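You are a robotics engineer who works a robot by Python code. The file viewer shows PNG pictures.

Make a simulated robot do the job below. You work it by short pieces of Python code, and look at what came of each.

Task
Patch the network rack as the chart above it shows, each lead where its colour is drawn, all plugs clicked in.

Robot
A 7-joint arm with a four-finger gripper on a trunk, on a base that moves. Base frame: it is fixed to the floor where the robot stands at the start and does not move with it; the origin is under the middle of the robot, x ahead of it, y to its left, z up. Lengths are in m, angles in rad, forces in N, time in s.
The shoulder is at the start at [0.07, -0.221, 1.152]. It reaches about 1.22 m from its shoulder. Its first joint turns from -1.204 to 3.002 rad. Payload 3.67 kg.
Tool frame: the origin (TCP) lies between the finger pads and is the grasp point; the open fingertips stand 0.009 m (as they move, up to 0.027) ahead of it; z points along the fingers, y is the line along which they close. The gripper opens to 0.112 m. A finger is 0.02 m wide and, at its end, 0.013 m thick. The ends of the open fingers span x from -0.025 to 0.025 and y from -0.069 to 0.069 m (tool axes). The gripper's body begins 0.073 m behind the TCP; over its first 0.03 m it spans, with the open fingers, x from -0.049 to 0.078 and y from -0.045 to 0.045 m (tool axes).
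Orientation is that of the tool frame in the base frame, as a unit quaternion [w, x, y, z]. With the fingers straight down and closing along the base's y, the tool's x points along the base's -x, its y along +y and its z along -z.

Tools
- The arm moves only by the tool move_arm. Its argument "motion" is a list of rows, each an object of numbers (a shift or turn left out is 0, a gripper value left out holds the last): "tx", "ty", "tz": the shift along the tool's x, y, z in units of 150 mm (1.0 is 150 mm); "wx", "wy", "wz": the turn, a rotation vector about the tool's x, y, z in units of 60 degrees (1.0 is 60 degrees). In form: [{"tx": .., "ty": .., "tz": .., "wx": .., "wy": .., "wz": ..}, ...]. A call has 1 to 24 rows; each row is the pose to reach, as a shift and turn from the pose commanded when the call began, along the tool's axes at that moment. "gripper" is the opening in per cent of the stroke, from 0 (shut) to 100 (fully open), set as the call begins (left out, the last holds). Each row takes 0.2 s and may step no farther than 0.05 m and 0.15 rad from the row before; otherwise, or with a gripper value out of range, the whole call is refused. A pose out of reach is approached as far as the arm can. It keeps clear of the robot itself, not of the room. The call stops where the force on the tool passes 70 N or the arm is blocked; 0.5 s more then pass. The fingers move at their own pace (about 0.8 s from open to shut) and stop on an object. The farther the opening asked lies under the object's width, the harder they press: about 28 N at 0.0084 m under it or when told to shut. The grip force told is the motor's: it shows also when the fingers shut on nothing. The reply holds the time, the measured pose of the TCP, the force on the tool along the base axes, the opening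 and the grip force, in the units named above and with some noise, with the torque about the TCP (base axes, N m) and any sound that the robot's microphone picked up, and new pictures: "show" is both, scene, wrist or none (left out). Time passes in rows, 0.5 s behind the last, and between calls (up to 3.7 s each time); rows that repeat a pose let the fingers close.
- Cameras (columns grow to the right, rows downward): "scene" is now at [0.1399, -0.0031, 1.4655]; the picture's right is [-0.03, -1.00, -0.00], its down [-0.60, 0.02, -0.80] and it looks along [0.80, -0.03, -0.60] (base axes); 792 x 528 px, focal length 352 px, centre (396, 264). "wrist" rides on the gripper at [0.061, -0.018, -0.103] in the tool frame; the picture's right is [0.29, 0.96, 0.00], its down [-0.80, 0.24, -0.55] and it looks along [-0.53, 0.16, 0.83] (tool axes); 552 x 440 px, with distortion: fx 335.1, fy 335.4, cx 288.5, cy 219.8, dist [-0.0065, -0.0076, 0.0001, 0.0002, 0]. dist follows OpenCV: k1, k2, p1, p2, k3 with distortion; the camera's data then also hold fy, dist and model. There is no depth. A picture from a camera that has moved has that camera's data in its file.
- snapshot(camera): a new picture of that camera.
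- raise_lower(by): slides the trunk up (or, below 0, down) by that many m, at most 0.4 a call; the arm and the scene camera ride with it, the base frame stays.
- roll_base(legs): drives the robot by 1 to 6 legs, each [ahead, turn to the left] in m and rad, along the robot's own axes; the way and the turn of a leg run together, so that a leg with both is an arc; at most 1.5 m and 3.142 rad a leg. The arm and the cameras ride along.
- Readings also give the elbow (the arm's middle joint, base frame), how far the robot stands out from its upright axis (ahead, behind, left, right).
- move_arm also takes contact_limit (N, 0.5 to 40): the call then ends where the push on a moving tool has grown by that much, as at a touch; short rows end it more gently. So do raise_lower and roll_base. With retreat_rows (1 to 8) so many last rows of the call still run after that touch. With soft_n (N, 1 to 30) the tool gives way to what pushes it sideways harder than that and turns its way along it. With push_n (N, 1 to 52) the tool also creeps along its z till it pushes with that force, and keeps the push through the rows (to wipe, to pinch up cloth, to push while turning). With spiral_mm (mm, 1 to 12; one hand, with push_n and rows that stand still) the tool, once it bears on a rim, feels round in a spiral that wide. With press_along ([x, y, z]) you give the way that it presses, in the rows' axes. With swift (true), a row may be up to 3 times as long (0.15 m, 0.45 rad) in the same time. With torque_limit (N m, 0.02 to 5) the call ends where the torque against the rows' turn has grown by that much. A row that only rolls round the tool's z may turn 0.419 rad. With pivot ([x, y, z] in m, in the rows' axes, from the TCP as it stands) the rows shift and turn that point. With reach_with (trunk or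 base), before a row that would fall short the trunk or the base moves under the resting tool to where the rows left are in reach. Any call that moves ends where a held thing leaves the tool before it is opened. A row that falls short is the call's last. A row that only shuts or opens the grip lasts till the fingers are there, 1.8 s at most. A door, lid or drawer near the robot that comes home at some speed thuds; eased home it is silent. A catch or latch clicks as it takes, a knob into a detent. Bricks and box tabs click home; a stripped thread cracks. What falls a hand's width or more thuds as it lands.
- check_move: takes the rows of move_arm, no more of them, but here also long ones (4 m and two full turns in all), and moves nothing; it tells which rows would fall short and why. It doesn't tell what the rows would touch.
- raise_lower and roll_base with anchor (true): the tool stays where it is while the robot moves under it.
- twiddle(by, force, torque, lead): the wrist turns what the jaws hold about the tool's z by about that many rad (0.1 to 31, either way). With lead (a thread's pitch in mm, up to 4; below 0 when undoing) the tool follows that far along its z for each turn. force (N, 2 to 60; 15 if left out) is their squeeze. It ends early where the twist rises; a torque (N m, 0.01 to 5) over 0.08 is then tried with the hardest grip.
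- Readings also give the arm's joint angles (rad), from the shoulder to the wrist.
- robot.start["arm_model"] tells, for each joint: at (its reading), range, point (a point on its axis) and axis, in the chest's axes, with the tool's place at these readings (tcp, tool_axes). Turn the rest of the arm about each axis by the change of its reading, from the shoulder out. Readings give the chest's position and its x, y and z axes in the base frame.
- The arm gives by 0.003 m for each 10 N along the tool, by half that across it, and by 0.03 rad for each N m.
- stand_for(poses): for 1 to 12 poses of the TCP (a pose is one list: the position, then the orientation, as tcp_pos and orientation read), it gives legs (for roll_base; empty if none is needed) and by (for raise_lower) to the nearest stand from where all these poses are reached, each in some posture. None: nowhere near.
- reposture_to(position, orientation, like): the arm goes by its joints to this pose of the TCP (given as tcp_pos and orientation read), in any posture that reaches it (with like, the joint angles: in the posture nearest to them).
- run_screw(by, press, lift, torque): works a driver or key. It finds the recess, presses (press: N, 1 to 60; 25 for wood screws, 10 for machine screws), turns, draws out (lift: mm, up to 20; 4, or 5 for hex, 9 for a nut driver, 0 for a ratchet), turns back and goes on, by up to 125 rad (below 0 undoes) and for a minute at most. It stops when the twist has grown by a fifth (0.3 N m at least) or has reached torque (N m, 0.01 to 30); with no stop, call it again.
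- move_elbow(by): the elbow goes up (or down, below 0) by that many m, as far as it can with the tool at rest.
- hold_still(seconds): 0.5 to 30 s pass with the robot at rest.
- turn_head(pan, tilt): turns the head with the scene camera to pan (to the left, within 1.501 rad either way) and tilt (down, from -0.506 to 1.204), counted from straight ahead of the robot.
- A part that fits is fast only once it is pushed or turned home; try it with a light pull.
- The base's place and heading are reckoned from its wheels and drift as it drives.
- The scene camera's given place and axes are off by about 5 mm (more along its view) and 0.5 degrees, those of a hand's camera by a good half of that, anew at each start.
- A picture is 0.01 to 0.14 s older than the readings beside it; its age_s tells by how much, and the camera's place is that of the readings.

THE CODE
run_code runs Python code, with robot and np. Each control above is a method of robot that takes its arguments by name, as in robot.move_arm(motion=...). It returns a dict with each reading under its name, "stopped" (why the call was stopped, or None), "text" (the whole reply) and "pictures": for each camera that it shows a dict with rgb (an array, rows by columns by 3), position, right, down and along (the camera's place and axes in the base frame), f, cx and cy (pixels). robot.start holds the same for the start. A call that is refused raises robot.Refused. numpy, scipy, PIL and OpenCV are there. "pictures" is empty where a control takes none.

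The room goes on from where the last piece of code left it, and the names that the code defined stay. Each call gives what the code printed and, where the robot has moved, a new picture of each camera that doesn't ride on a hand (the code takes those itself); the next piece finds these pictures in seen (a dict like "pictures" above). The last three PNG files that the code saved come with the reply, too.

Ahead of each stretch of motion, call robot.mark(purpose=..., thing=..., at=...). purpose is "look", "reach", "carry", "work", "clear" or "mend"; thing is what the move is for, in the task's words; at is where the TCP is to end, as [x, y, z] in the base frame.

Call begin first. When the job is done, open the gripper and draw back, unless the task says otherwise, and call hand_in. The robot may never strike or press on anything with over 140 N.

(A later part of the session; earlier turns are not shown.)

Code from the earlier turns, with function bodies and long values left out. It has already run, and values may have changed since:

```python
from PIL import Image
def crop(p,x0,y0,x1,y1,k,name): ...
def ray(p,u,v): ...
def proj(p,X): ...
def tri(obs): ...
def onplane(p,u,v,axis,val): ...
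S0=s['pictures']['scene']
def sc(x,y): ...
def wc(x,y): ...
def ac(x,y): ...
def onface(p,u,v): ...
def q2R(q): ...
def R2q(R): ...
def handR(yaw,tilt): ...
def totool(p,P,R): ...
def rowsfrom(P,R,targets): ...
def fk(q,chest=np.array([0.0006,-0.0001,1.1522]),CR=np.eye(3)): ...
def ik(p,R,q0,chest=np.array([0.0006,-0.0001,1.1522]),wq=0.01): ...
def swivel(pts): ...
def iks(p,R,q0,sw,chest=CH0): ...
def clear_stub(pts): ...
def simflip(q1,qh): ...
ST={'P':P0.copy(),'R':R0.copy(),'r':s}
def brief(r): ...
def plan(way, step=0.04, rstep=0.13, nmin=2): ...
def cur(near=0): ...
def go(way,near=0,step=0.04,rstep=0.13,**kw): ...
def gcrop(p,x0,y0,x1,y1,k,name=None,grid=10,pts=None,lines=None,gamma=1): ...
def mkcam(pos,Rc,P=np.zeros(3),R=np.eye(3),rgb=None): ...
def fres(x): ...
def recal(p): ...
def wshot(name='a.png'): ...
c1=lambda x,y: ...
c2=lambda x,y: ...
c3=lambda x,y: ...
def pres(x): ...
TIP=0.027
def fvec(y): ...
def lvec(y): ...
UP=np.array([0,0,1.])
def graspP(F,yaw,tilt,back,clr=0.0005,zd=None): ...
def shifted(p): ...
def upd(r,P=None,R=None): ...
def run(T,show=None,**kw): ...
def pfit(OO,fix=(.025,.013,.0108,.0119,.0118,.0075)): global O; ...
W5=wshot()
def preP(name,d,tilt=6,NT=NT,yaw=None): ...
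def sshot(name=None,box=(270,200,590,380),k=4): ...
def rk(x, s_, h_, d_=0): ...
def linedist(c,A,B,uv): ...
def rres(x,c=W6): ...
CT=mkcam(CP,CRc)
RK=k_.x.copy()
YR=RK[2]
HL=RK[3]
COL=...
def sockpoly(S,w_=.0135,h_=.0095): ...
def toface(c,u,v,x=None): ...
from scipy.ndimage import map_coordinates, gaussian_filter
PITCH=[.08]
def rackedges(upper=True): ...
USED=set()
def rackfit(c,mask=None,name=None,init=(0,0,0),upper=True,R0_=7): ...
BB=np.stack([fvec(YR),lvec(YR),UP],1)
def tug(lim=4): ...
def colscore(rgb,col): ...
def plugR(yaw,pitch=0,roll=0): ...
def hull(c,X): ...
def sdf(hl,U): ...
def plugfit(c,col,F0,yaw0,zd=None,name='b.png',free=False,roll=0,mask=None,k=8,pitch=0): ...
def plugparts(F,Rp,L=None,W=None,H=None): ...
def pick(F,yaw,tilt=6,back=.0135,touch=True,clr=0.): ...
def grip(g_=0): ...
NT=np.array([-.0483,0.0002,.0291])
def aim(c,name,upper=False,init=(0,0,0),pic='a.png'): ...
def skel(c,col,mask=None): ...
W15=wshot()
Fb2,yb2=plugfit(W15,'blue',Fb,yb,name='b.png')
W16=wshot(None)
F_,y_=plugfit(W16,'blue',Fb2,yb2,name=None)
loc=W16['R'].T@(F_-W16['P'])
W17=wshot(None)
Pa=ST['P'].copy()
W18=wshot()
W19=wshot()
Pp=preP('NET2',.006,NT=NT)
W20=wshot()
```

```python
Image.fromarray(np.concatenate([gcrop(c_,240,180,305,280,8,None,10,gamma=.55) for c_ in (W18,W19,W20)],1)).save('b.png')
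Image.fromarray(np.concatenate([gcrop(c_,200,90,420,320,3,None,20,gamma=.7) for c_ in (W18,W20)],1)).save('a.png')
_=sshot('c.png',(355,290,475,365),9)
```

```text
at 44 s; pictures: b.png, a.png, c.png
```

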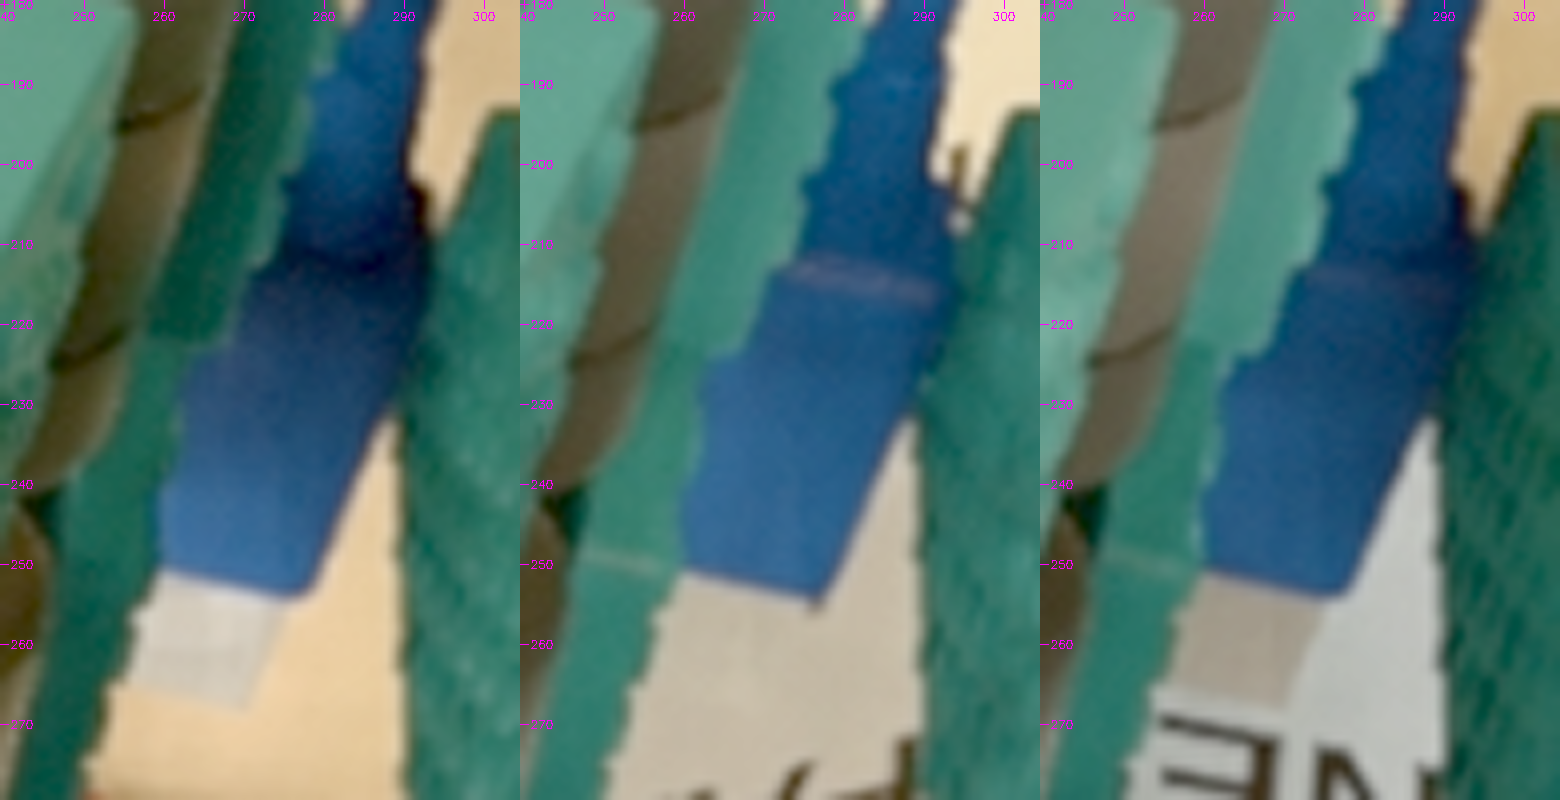

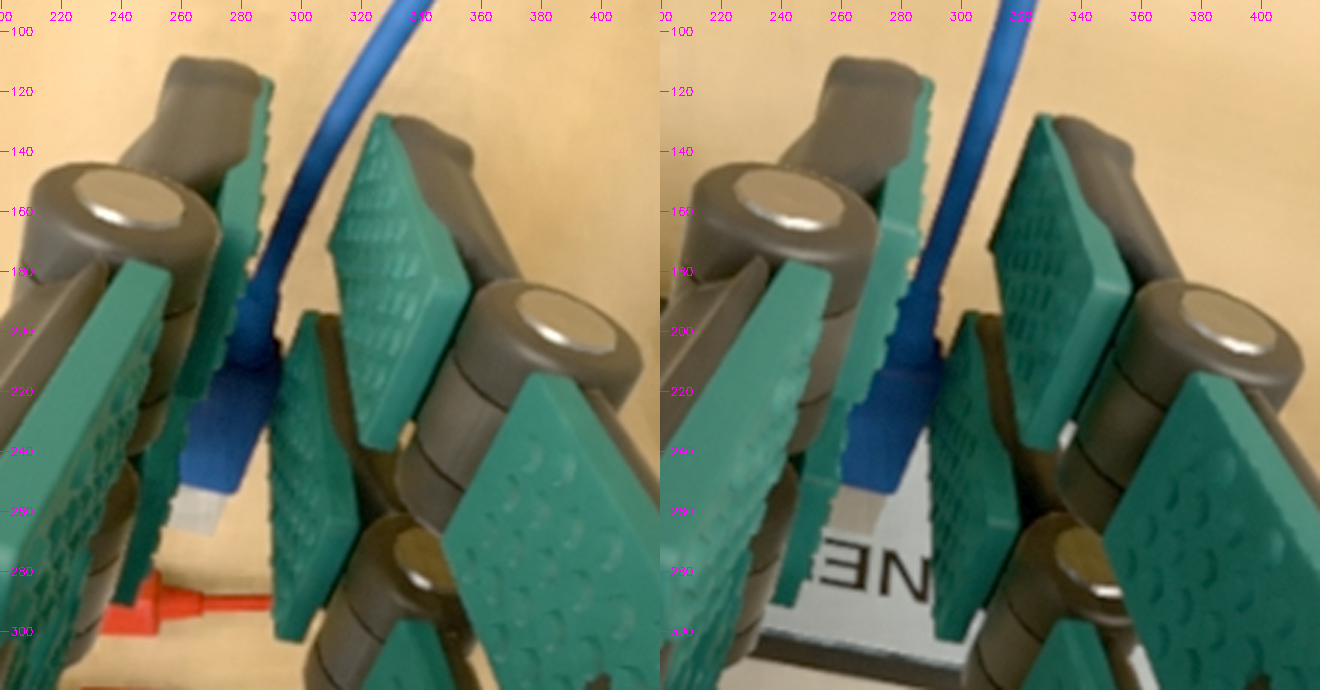

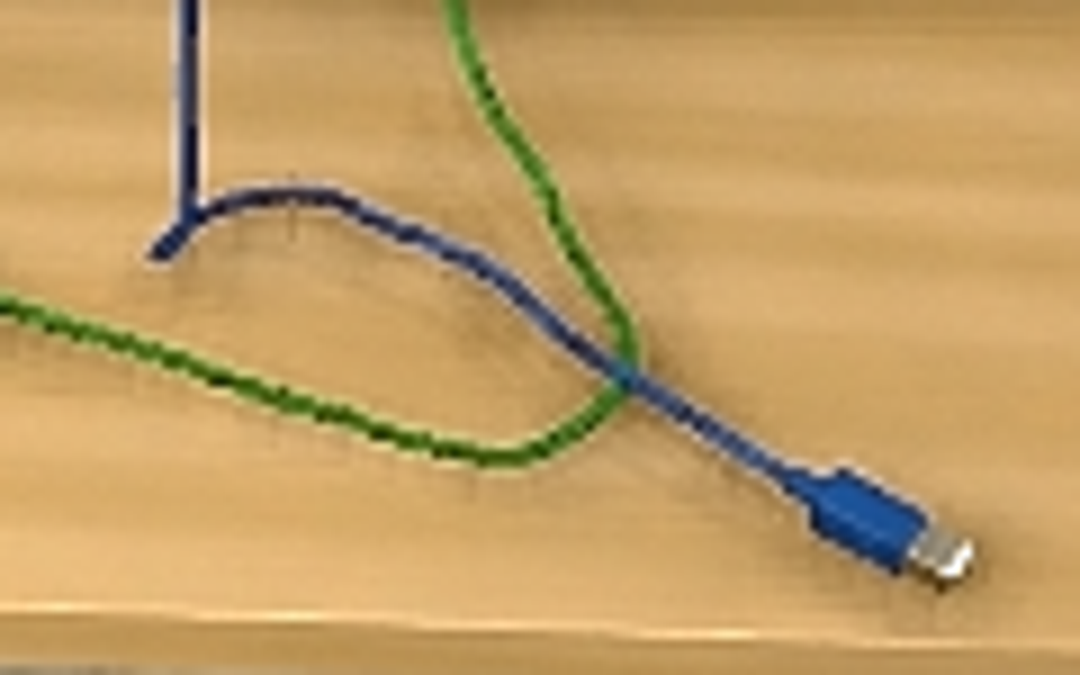

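```python
NT=np.array([-.0489,0.0,.0291])
Pp=preP('NET2',.006,NT=NT)
r=go([(Pp+BB@[-.012,0,.004],YR,6),(Pp,YR,6)],step=.012,rstep=.1)
W21=wshot(None);v=aim(W21,'NET2')
gcrop(W21,235,225,295,290,10,'b.png',10,gamma=.6)
_=sshot('c.png',(320,230,520,370),5)
```

```text
t 45.6 stop None tcp [0.8178, 0.0145, 0.9165] yaw -5.2 tilt 6.0 F [0.1, -0.3, 0.2] T [0.02, -0.02, 0.0] open 0.0146 grip 27.4
   q [ 2.255 -0.045  0.426  1.557 -0.534 -0.705  0.792] elbow [0.4946, -0.1826, 1.4554] sw 73 clear 0.266 chest [-0.0002, -0.0009, 1.1521] {"joints allow a turn about the tool's z of": [1.571, -4.189]}
rack shift (in,left,up) mm [-3.78  0.57  0.45] sd [0.28 0.12 0.28] rot deg [-0.3  -0.02  0.06] n 51 rms 0.20
 socket - nose (in,left,up) mm [4.9  0.52 1.51]
at 46 s; pictures: scene, a.png, b.png, c.png
```

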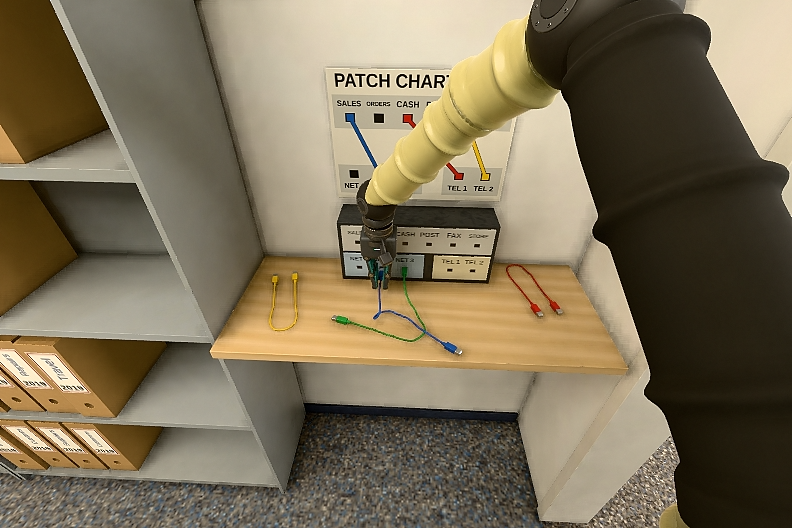

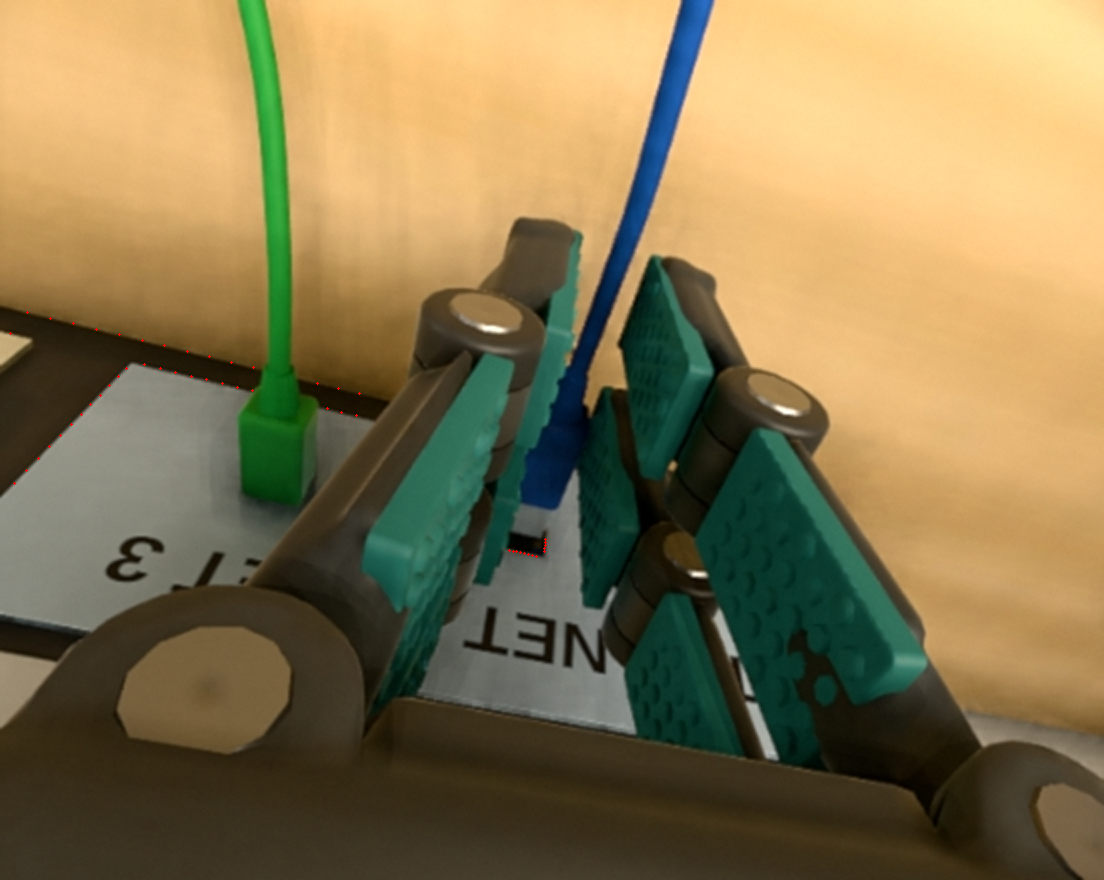

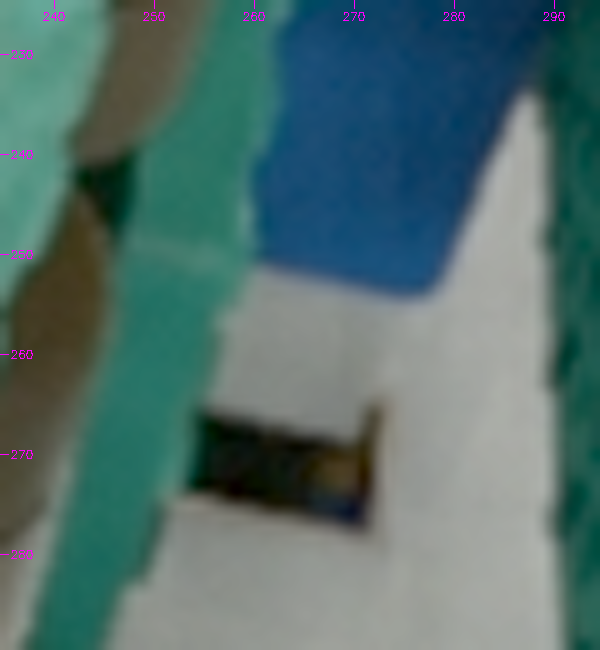

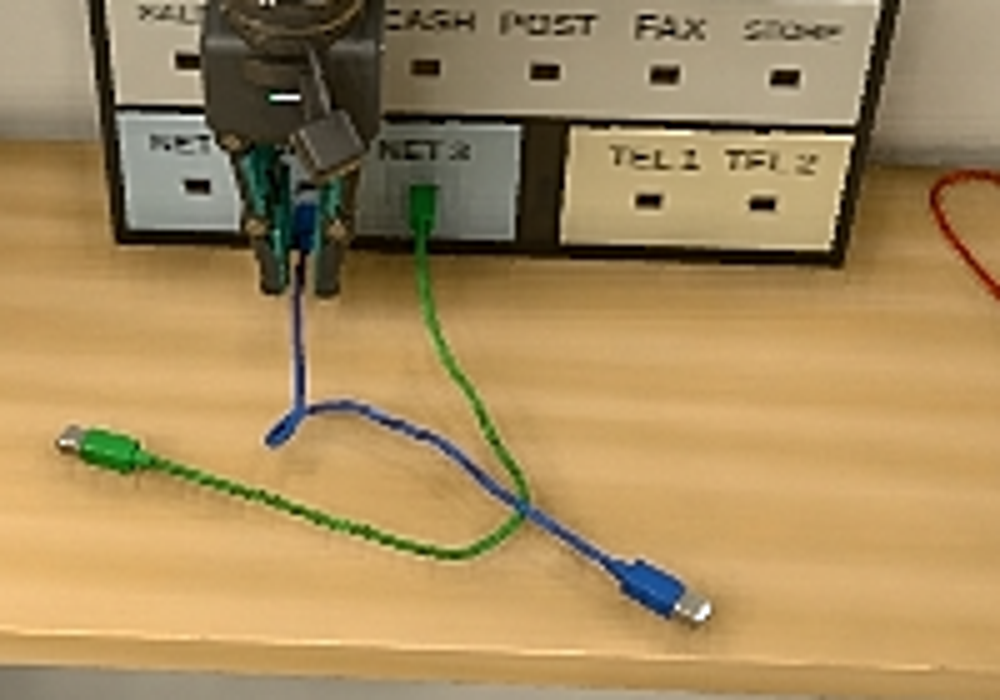

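```python
def enter(v,name,upper=False,lim=6,depth=.0095,init=(0,0,0)):
    Pa=ST['P'].copy();Ra=ST['R']
    aa=[min(.001,v[0]*.25),v[0]*.5]+list(np.arange(v[0]*.5+.0016,v[0]+depth+.001,.0018))
    r=run([(Pa+BB@[a,v[1],v[2]],Ra) for a in aa],contact_limit=lim)
    c=wshot(None);return aim(c,name,upper,init),c,r
def home(name,upper=False,init=(0,0,0),lim=20,dz=0):
    Pa=ST['P'].copy();Ra=ST['R']
    r=run([(Pa+BB@[a,0,dz],Ra) for a in np.arange(.0015,.0151,.0015)],contact_limit=lim)
    c=wshot(None);return aim(c,name,upper,init),c,r
robot.mark(purpose='work',thing='blue lead into NET 2',at=(ST['P']+BB@[v[0]+.011,v[1],v[2]]).tolist())
v1,W22,r=enter(v+[0,0,.0002],'NET2',init=(-.003,0,0))
ims=[W22]
if v1[0]<-.003:
    v2,W23,r=home('NET2',init=(-.003,0,0));ims.append(W23)
Image.fromarray(np.concatenate([gcrop(c_,235,215,295,290,9,None,10,gamma=.6) for c_ in ims],1)).save('b.png')
```

```text
t 47.9 stop stopped in row 9: the force on the tool changed by as much as was asked; the commanded pose now lies on the row's line, as far along as the tool got tcp [0.8305, 0.0142, 0.919] yaw -4.7 tilt 5.7 F [0.2, 1.8, 1.0] T [0.03, -0.02, 0.09] open 0.0139 grip 28.0
   q [ 2.239 -0.038  0.431  1.522 -0.527 -0.731  0.768] elbow [0.4988, -0.1838, 1.4472] sw 72 clear 0.262 chest [-0.0001, -0.0009, 1.1521] {"joints allow a turn about the tool's z of": [1.745, -4.189], 'stopped in row 9': "the force on the tool changed by as much as was asked; the commanded pose now lies on the row's line, as far along as the tool got"}
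rack shift (in,left,up) mm [ 0.15 -0.44 -0.52] sd [1.36 1.06 1.78] rot deg [-0.    0.    0.01] n 40 rms 0.17
 socket - nose (in,left,up) mm [-3.74 -1.79 -1.74]
t 50.4 stop stopped in row 10: the force on the tool changed by as much as was asked; the commanded pose now lies on the row's line, as far along as the tool got tcp [0.8362, 0.0144, 0.9193] yaw -4.8 tilt 5.6 F [-2.7, 0.2, 2.1] T [-0.04, -0.04, 0.01] open 0.0139 grip 27.6
   q [ 2.231 -0.037  0.431  1.503 -0.522 -0.738  0.754] elbow [0.5041, -0.1892, 1.4448] sw 72 clear 0.261 chest [-0.0003, -0.0009, 1.1521] {"joints allow a turn about the tool's z of": [1.745, -4.189], 'heard': 'snap', 'stopped in row 10': "the force on the tool changed by as much as was asked; the commanded pose now lies on the row's line, as far along as the tool got"}
rack shift (in,left,up) mm [-1.39  0.72  0.96] sd [0.21 0.2  0.37] rot deg [ 0.  0. -0.] n 44 rms 0.07
 socket - nose (in,left,up) mm [-10.9   -1.32  -0.45]
at 50 s; pictures: scene, a.png, b.png
```

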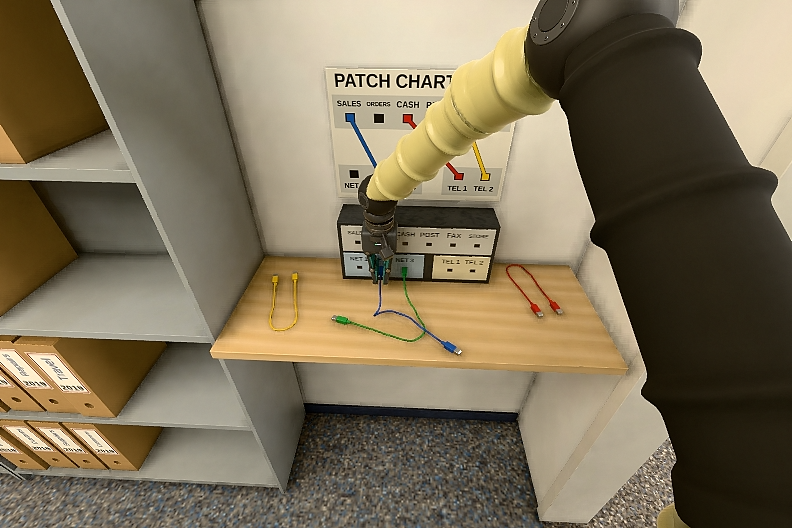

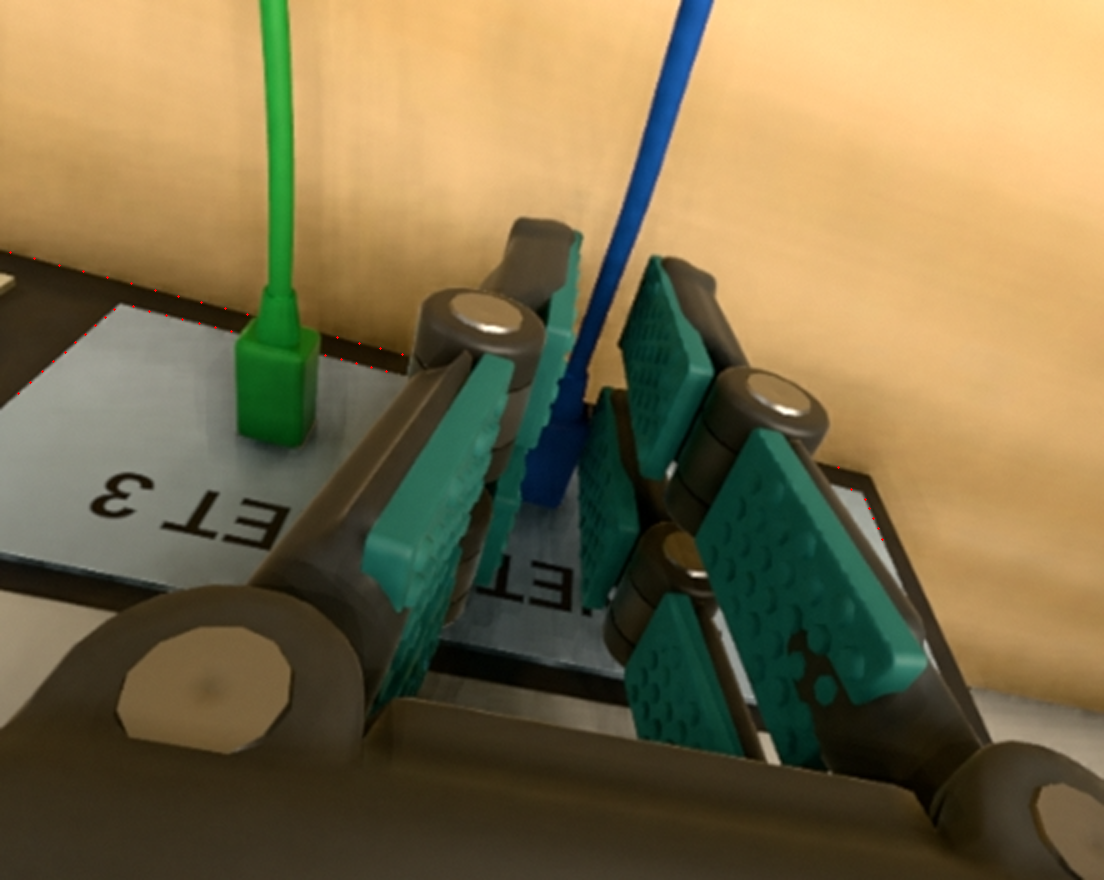

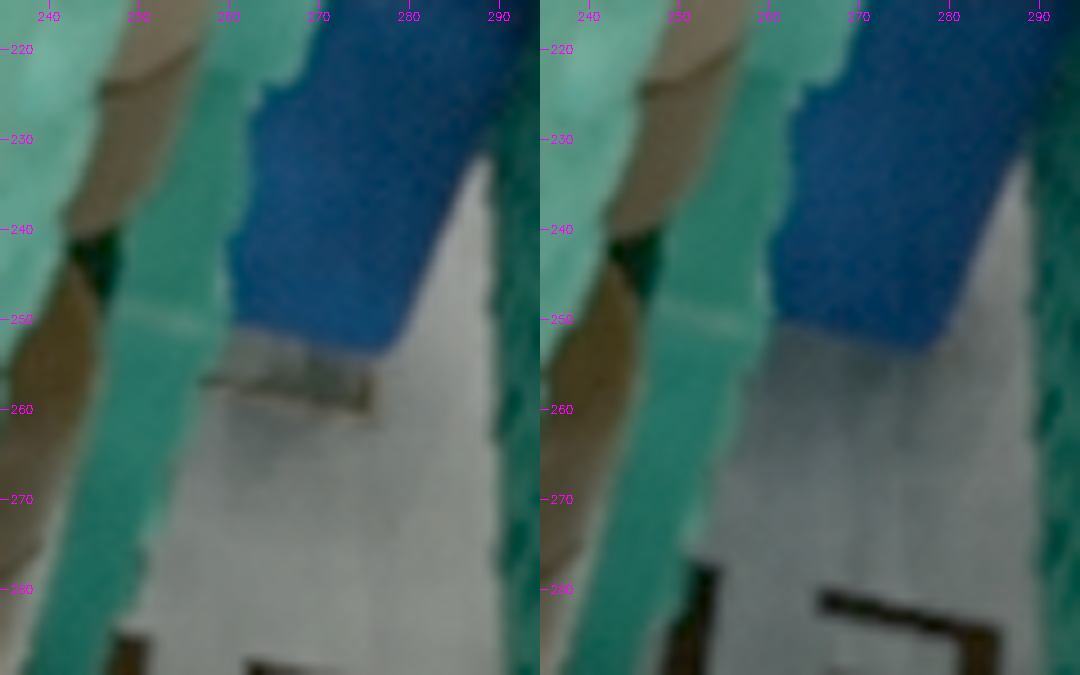

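```python
def tug(lim=8):
    Pa=ST['P'].copy();Ra=ST['R']
    r=run([(Pa-fvec(YR)*a,Ra) for a in np.arange(.0007,.006,.0007)],contact_limit=lim)
    print('tug moved',np.round(BB.T@(ST['P']-Pa)*1e3,1),'held' if r['stopped'] else 'NO RESISTANCE')
    return r
r=tug();USED.add('NET2')
W24=wshot(None);gcrop(W24,235,215,295,290,8,'b.png',10,gamma=.6)
Sb=sshot()
gcrop(Sb,325,295,475,365,8,'c.png',10)
print(onplane(Sb,450.5,346.5,2,.862),onplane(Sb,461,352.5,2,.862))
print('calib: b2 before',onplane(S0,*ac(745,519),2,.862),'true about',np.array([.7145,-.1287])-.0125*fvec(-107)[:2])
```

```text
t 52.4 stop stopped in row 7: the force on the tool changed by as much as was asked; the commanded pose now lies on the row's line, as far along as the tool got tcp [0.836, 0.0143, 0.919] yaw -4.7 tilt 6.0 F [2.6, 0.5, -1.2] T [0.02, 0.03, 0.06] open 0.0139 grip 27.7
   q [ 2.234 -0.04   0.428  1.51  -0.524 -0.728  0.757] elbow [0.499, -0.1847, 1.447] sw 72 clear 0.262 chest [0.0001, -0.0009, 1.1521] {"joints allow a turn about the tool's z of": [1.745, -4.189], 'stopped in row 7': "the force on the tool changed by as much as was asked; the commanded pose now lies on the row's line, as far along as the tool got"}
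tug moved [-0.2 -0.1 -0.3] held
[ 0.6371 -0.1384  0.862 ] [ 0.6202 -0.1582  0.862 ]
calib: b2 before [ 0.7189 -0.1162  0.862 ] true about [ 0.7182 -0.1167]
at 52 s; pictures: scene, b.png, c.png
```

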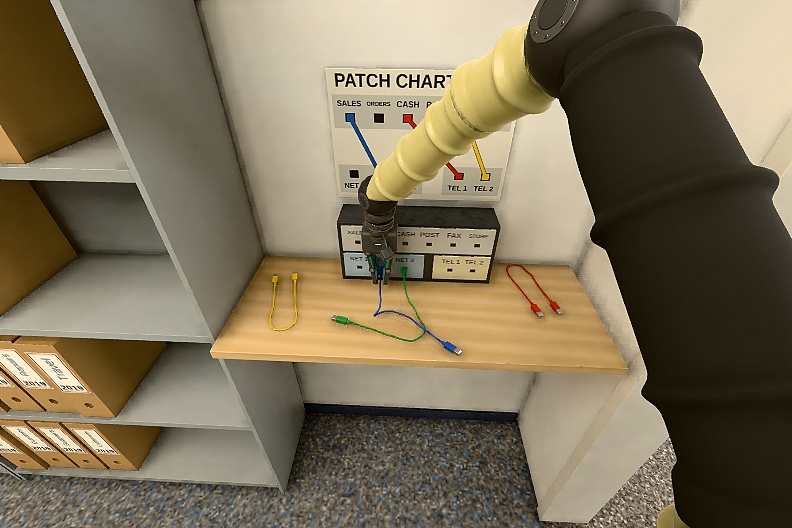

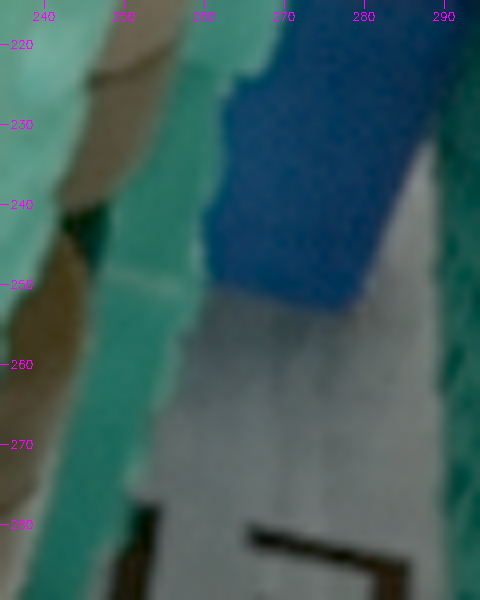

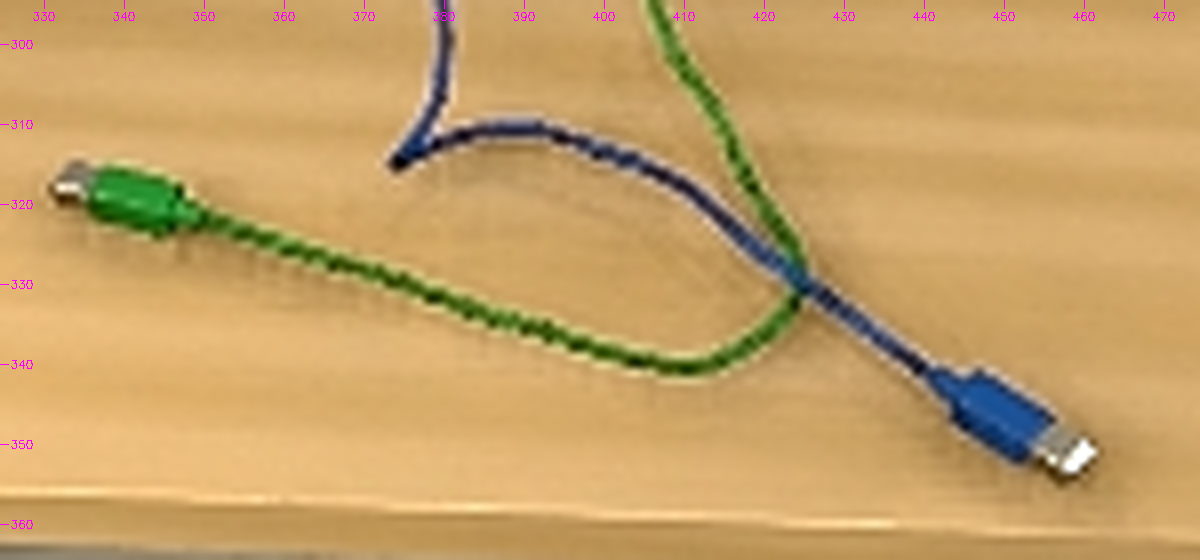

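```python
Fb=np.array([.629,-.148,.8555]);yb=-130
G=graspP(Fb,yb,0,.004,clr=.001);print(G)
Pa=ST['P'].copy()
way=[(Pa+BB@[-.012,0,.028],YR,6),(np.array([.75,-.04,.975]),-55,3),(G+[0.008,0.008,.065],yb+8,0),(G+[0,0,.035],yb,0)]
T=plan([cur(0)]+way,.028,.13);print(len(T))
print(robot.check_move(motion=rowsfrom(ST['P'],ST['R'],T[::2]))['text'])
robot.mark(purpose='clear',thing='blue lead',at=(Pa+BB@[-.012,0,.03]).tolist())
r=grip(29)
robot.mark(purpose='reach',thing='blue lead, second plug',at=G.tolist())
r=go(way,step=.028,rstep=.13)
W25=wshot()
Fb2,yb2=plugfit(W25,'blue',Fb,yb,name='b.png')
```

```text
[ 0.6476 -0.1258  0.878 ]
20
every row is in reach
t 53.0 stop None tcp [0.836, 0.0136, 0.9193] yaw -4.9 tilt 5.8 F [0.5, 0.3, 0.1] T [0.0, -0.02, 0.0] open 0.0321 grip 0.0
   q [ 2.236 -0.045  0.424  1.508 -0.522 -0.735  0.763] elbow [0.497, -0.1859, 1.447] sw 73 clear 0.265 chest [-0.0, -0.0007, 1.1521] {'mean force': [0.35, 0.12, -0.23], "joints allow a turn about the tool's z of": [1.745, -4.189]}
t 57.4 stop None tcp [0.6454, -0.1264, 0.9122] yaw -129.9 tilt -0.5 F [-0.5, -0.1, -0.4] T [0.01, 0.02, 0.02] open 0.0321 grip 0.1
   q [ 2.524 -0.215  0.052  2.049  0.33  -0.471  2.142] elbow [0.3956, -0.1093, 1.5455] sw 98 clear 0.339 chest [-0.0005, -0.0012, 1.1516] {"joints allow a turn about the tool's z of": [0.175, -6.283]}
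blue front [ 0.6273 -0.1464  0.8555] yaw -132.8 rms 0.096
at 57 s; pictures: scene, a.png, b.png
```

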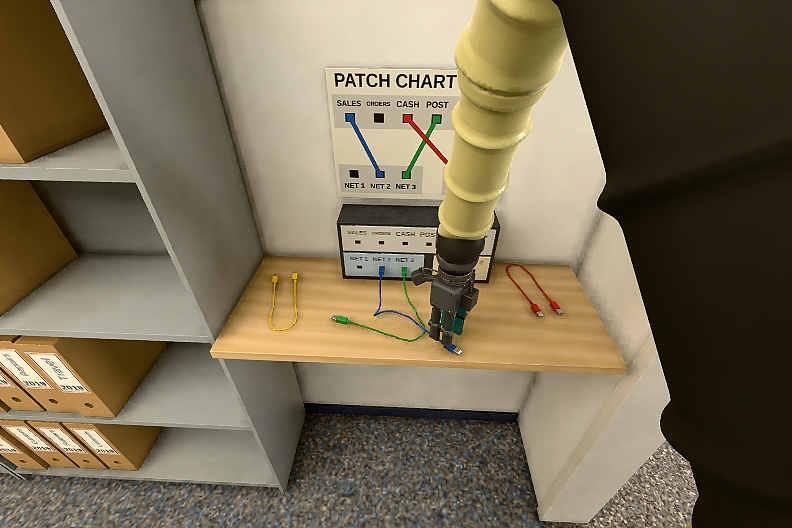

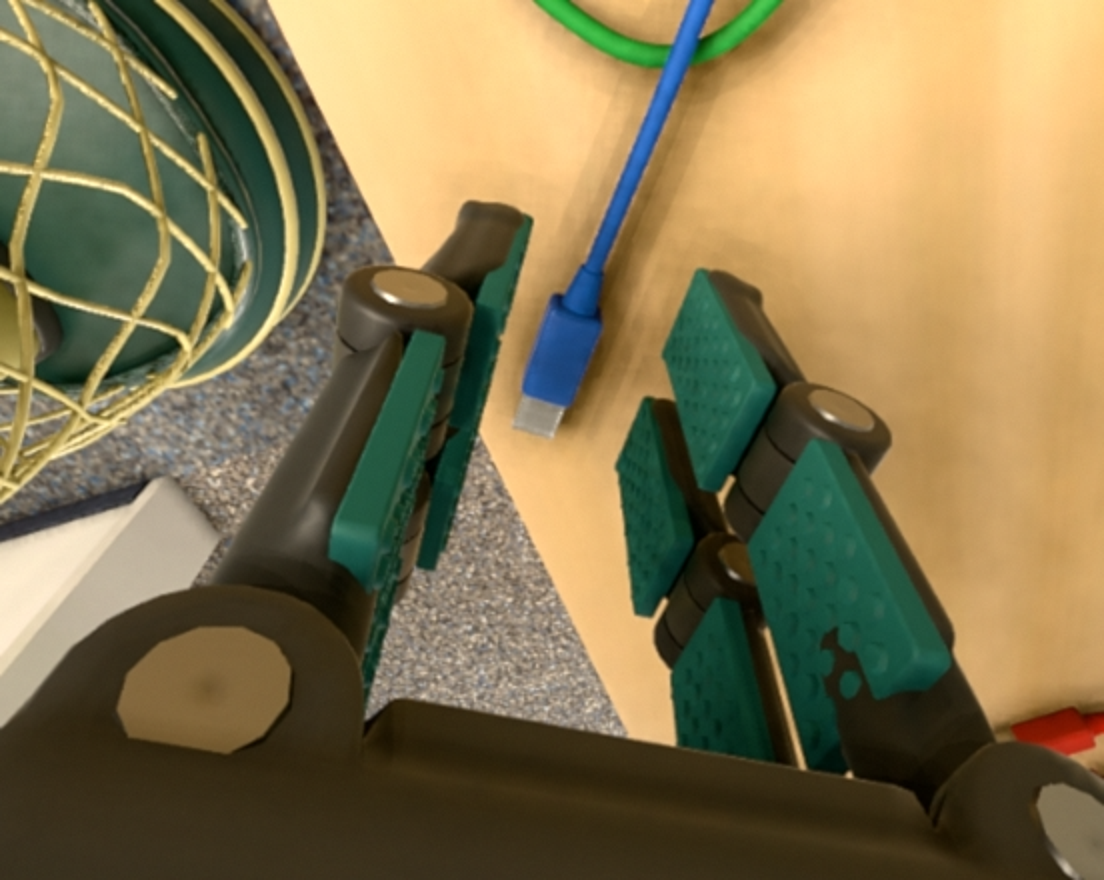

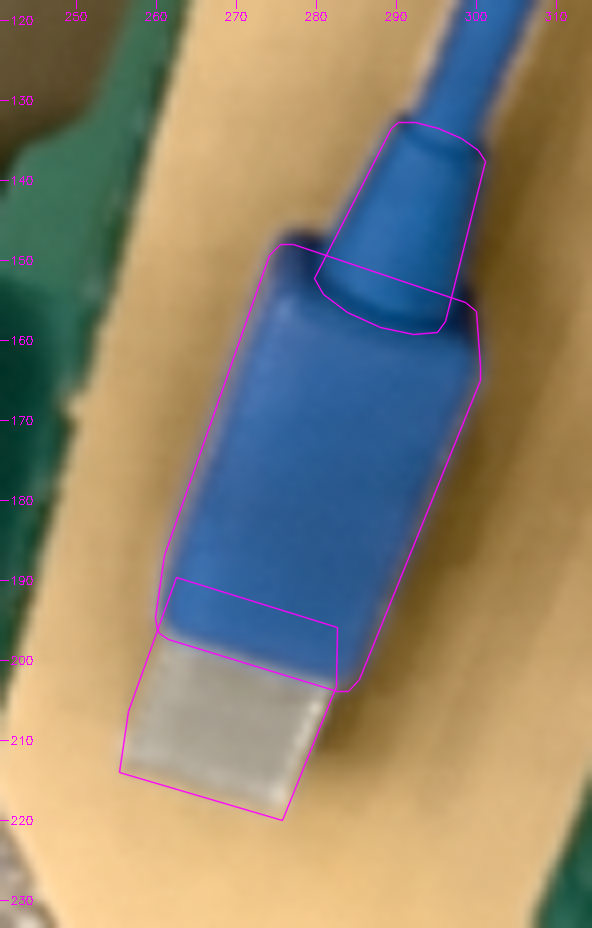

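```python
def centre(c,col,a,b,n_=9,half=5):
    sc_=colscore(c['rgb'],col) if 'dist' in c else np.clip((c['rgb'][...,2].astype(float)-c['rgb'][...,0]+70)/100,0,1)
    a=np.array(a,float);b=np.array(b,float);t=(b-a)/np.linalg.norm(b-a);nn=np.array([-t[1],t[0]]);out=[]
    for f in np.linspace(0,1,n_):
        ks=np.arange(-half,half+.01,.25);Q=a+(b-a)*f+ks[:,None]*nn;w_=map_coordinates(sc_,Q.T[::-1],order=1)
        out.append((Q*w_[:,None]).sum(0)/w_.sum())
    return np.array(out)
cw=centre(W25,'blue',(273,195),(349,4),half=16);print(cw)
o,d1=ray(W25,*cw[0]);_,d2=ray(W25,*cw[-1]);m=np.cross(d1,d2)
for uv in centre(Sb,'blue',(451.5,347.5),(410,318),n_=15,half=6):
    o2,d=ray(Sb,*uv);X=o2+d*((o-o2)@m)/(d@m);print(np.round(uv,1),X,round(float((Fb2-X)@fvec(yb2)),4))
for pit in (0,-4,-8,-12):
    print(pit,end=' ');plugfit(W25,'blue',Fb2,yb2,name=None,pitch=pit)
Image.fromarray(np.concatenate([gcrop(W25,250,120,315,225,9,None,10,gamma=.5),gcrop(W15,250,140,315,245,9,None,10,gamma=.5)],1)).save('b.png')
```

```text
[[273.4786 195.1904]
 [282.2661 171.0319]
 [291.1661 146.9182]
 [300.4385 122.9526]
 [310.2352  99.1957]
 [320.3343  75.5591]
 [330.0058  51.7523]
 [339.5176  27.882 ]
 [348.9537   3.9816]]
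[451.3 347.8] [ 0.6329 -0.1394  0.8629] 0.009
[448.2 345.8] [ 0.6384 -0.1335  0.863 ] 0.017
[445.2 343.7] [ 0.6437 -0.1277  0.8637] 0.0249
[442. 342.] [ 0.6498 -0.1216  0.8626] 0.0335
[439. 340.] [ 0.6554 -0.1156  0.8629] 0.0417
[436.  337.9] [ 0.6608 -0.1097  0.8639] 0.0497
[433.1 335.7] [ 0.6663 -0.1037  0.8649] 0.0579
[430.1 333.6] [ 0.6719 -0.0976  0.8658] 0.0661
[427.2 331.5] [ 0.6774 -0.0915  0.8669] 0.0743
[424.1 329.5] [ 0.6833 -0.0852  0.8673] 0.083
[421.7 326.7] [ 0.6874 -0.0798  0.8723] 0.0897
[418.9 324.4] [ 0.6928 -0.0737  0.8743] 0.0978
[416.2 321.8] [ 0.6976 -0.068   0.8777] 0.1053
[413.1 319.9] [ 0.7038 -0.0614  0.8777] 0.1144
[410.1 317.9] [ 0.71   -0.0548  0.8781] 0.1234
0 blue front [ 0.6273 -0.1464  0.8555] yaw -132.8 rms 0.096
-4 blue front [ 0.6275 -0.1461  0.8555] yaw -132.3 rms 0.097
-8 blue front [ 0.6278 -0.1458  0.8555] yaw -131.8 rms 0.104
-12 blue front [ 0.628  -0.1455  0.8555] yaw -131.4 rms 0.116
at 57 s; pictures: b.png
```

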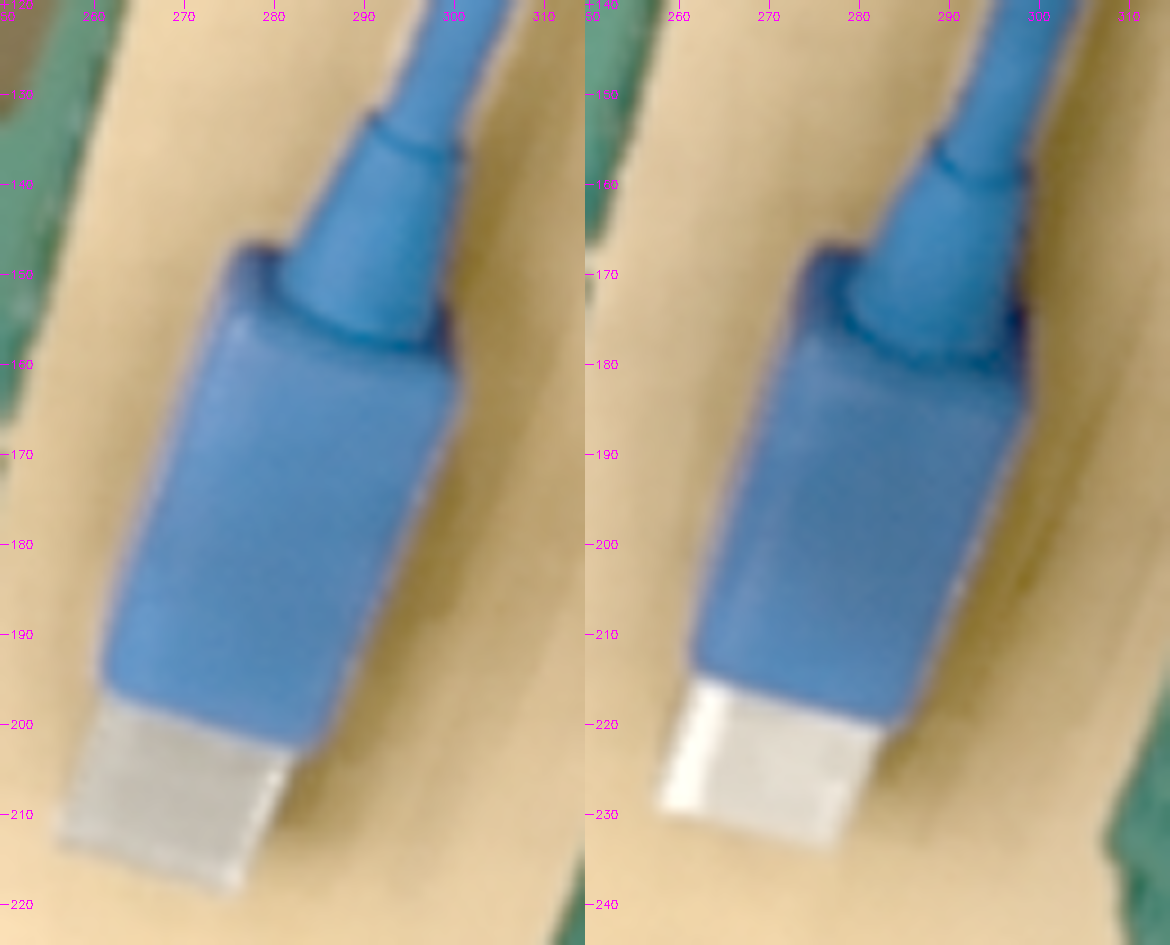

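```python
def noseNT(uv,tilt,h=.0055):
    t=np.radians(tilt);up=np.array([-np.sin(t),0,-np.cos(t)]);low=np.array([.025 if tilt>=0 else -.025,0,TIP])
    o,d=ray(CT,*uv);X=o+d*((low+up*(h+.004)-o)@up)/(d@up)
    return X-up*.004-[0,.0058,0]
print('ref',noseNT((271.5,267.5),6),noseNT((270.5,268.3),6))
r=pick(Fb2,yb2,tilt=2,back=.0055)
W26=wshot(None);F_,y_=plugfit(W26,'blue',Fb2,yb2,name=None)
loc=W26['R'].T@(F_-W26['P']);print('body front in tool',loc)
assert abs(loc[0]+.0305)<.0028 and abs(loc[1])<.004
r=run([(ST['P']-UP*.0005,ST['R'])],gripper=0);W27=wshot()
gcrop(W27,240,180,310,275,10,'b.png',10,gamma=.6)
```

```text
ref [-0.0486 -0.      0.0292] [-0.0493 -0.0004  0.0293]
t 59.8 stop stopped in row 7: the force on the tool changed by as much as was asked; the commanded pose now lies on the row's line, as far along as the tool got tcp [0.6496, -0.1234, 0.8787] yaw -133.0 tilt 2.0 F [-0.4, 0.6, 0.6] T [0.02, -0.02, -0.01] open 0.0321 grip 0.0
   q [ 2.456 -0.251  0.04   2.016  0.325 -0.466  2.215] elbow [0.4179, -0.093, 1.518] sw 100 clear 0.350 chest [0.0009, -0.0006, 1.1516] {"joints allow a turn about the tool's z of": [0.0, -6.283], 'stopped in row 7': "the force on the tool changed by as much as was asked; the commanded pose now lies on the row's line, as far along as the tool got"}
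G [ 0.6486 -0.1233  0.8779] off [ 1.  -0.1  0.8]
blue front [ 0.6275 -0.147   0.8555] yaw -132.5 rms 0.140
body front in tool [-0.0315 -0.0002  0.0243]
t 60.6 stop None tcp [0.6499, -0.1229, 0.8784] yaw -133.0 tilt 2.5 F [-0.9, -0.8, 1.1] T [-0.07, 0.02, 0.04] open 0.0141 grip 28.3
   q [ 2.452 -0.253  0.038  2.011  0.325 -0.478  2.217] elbow [0.4218, -0.0895, 1.5174] sw 100 clear 0.351 chest [0.001, -0.0006, 1.1516] {"joints allow a turn about the tool's z of": [0.0, -6.283]}
at 61 s; pictures: scene, a.png, b.png
```

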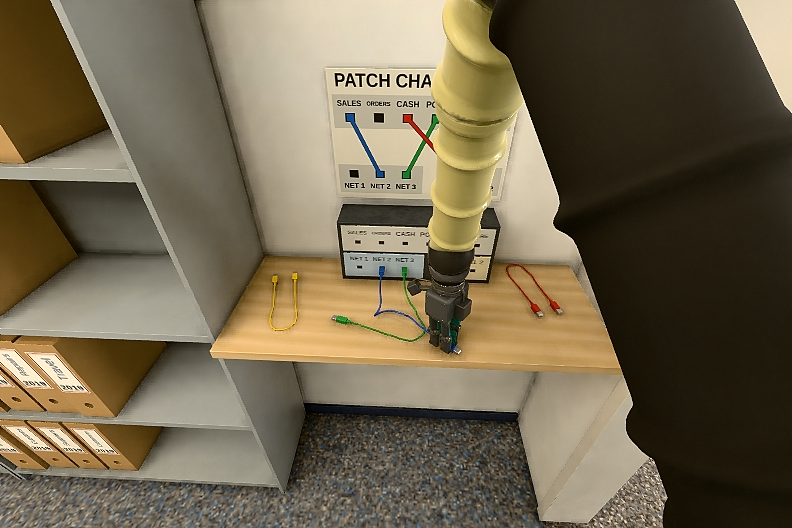

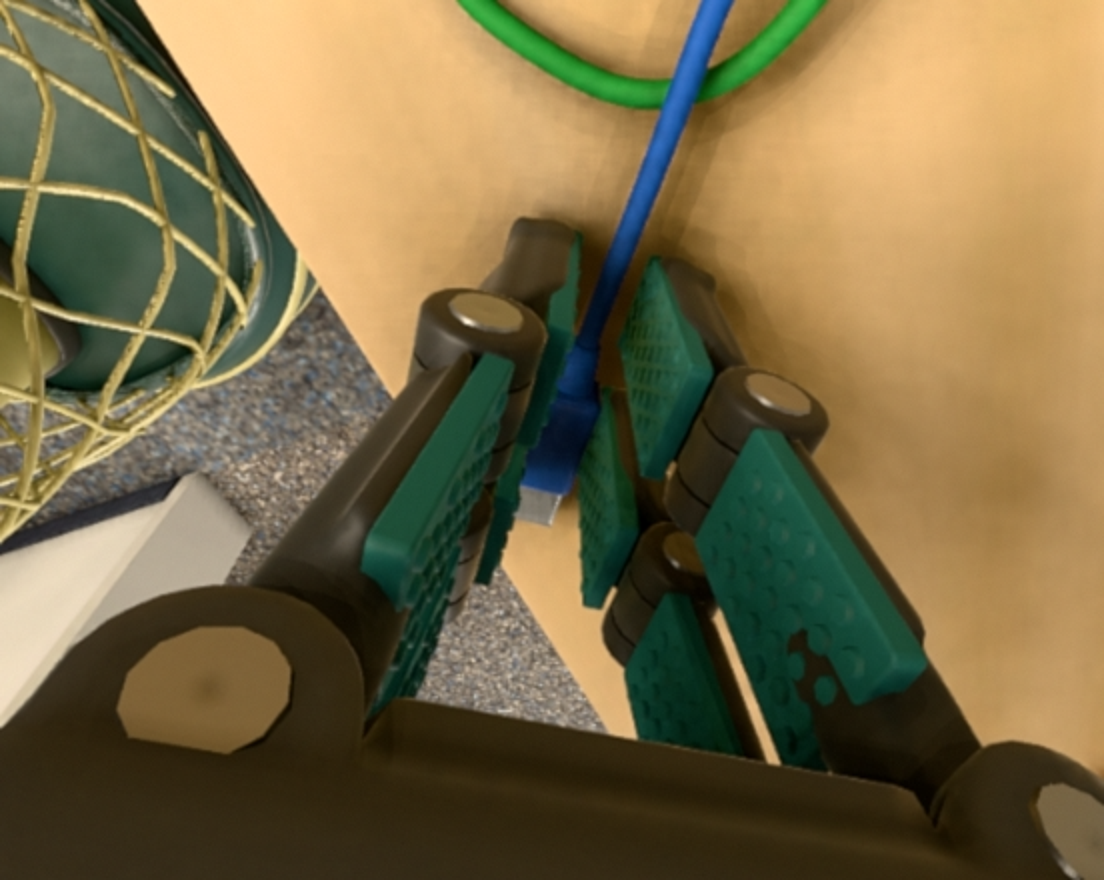

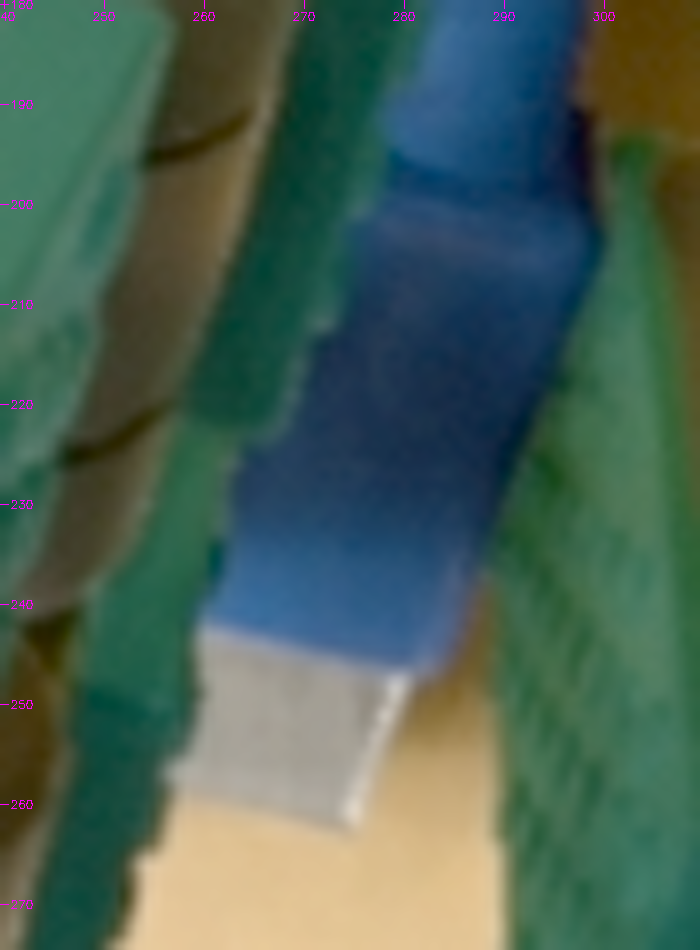

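```python
TL=2.3;NT=noseNT((275.7,262.8),TL);print(NT)
PITCH[0]=.081
sock={k:rk(RK,s_,HL+PITCH[0]*u_)+BB@[-.002,.001,.0005] for k,(s_,u_) in COL.items()}
Pp=preP('SALES',.012,TL,NT=NT);Pa=ST['P'].copy()
robot.mark(purpose='carry',thing='blue lead',at=preP('SALES',-.011,TL,NT=NT).tolist())
r=go([(Pa+[.003,.003,.04],-128,TL),(np.array([.69,-.09,.99]),-95,TL),(np.array([.75,-.015,1.025]),-48,TL),(Pp+BB@[-.025,-.006,.008],-10,TL),(Pp,YR,TL)],near=-130,step=.024,rstep=.11)
W28=wshot(None);v=aim(W28,'SALES',upper=True,init=(-.002,.001,0))
Image.fromarray(np.concatenate([gcrop(c_,240,215,305,300,9,None,10,gamma=.6) for c_ in (W27,W28)],1)).save('b.png')
_=sshot('c.png',(300,200,500,370),5)
```

```text
[-0.041   0.0001  0.0241]
t 65.8 stop None tcp [0.8252, 0.0748, 0.9965] yaw -4.9 tilt 2.5 F [0.6, -0.2, -0.1] T [-0.01, -0.04, -0.03] open 0.0142 grip 28.3
   q [ 2.29  -0.079  0.513  1.419 -0.442 -0.927  0.759] elbow [0.4787, -0.1635, 1.4687] sw 71 clear 0.289 chest [0.0007, -0.0003, 1.1515] {"joints allow a turn about the tool's z of": [1.396, -4.189]}
rack shift (in,left,up) mm [-2.5   1.63 -2.61] sd [0.17 0.08 0.2 ] rot deg [-0.46 -0.1  -0.01] n 107 rms 0.24
 socket - nose (in,left,up) mm [13.61  0.58 -2.09]
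at 67 s; pictures: scene, a.png, b.png, c.png
```

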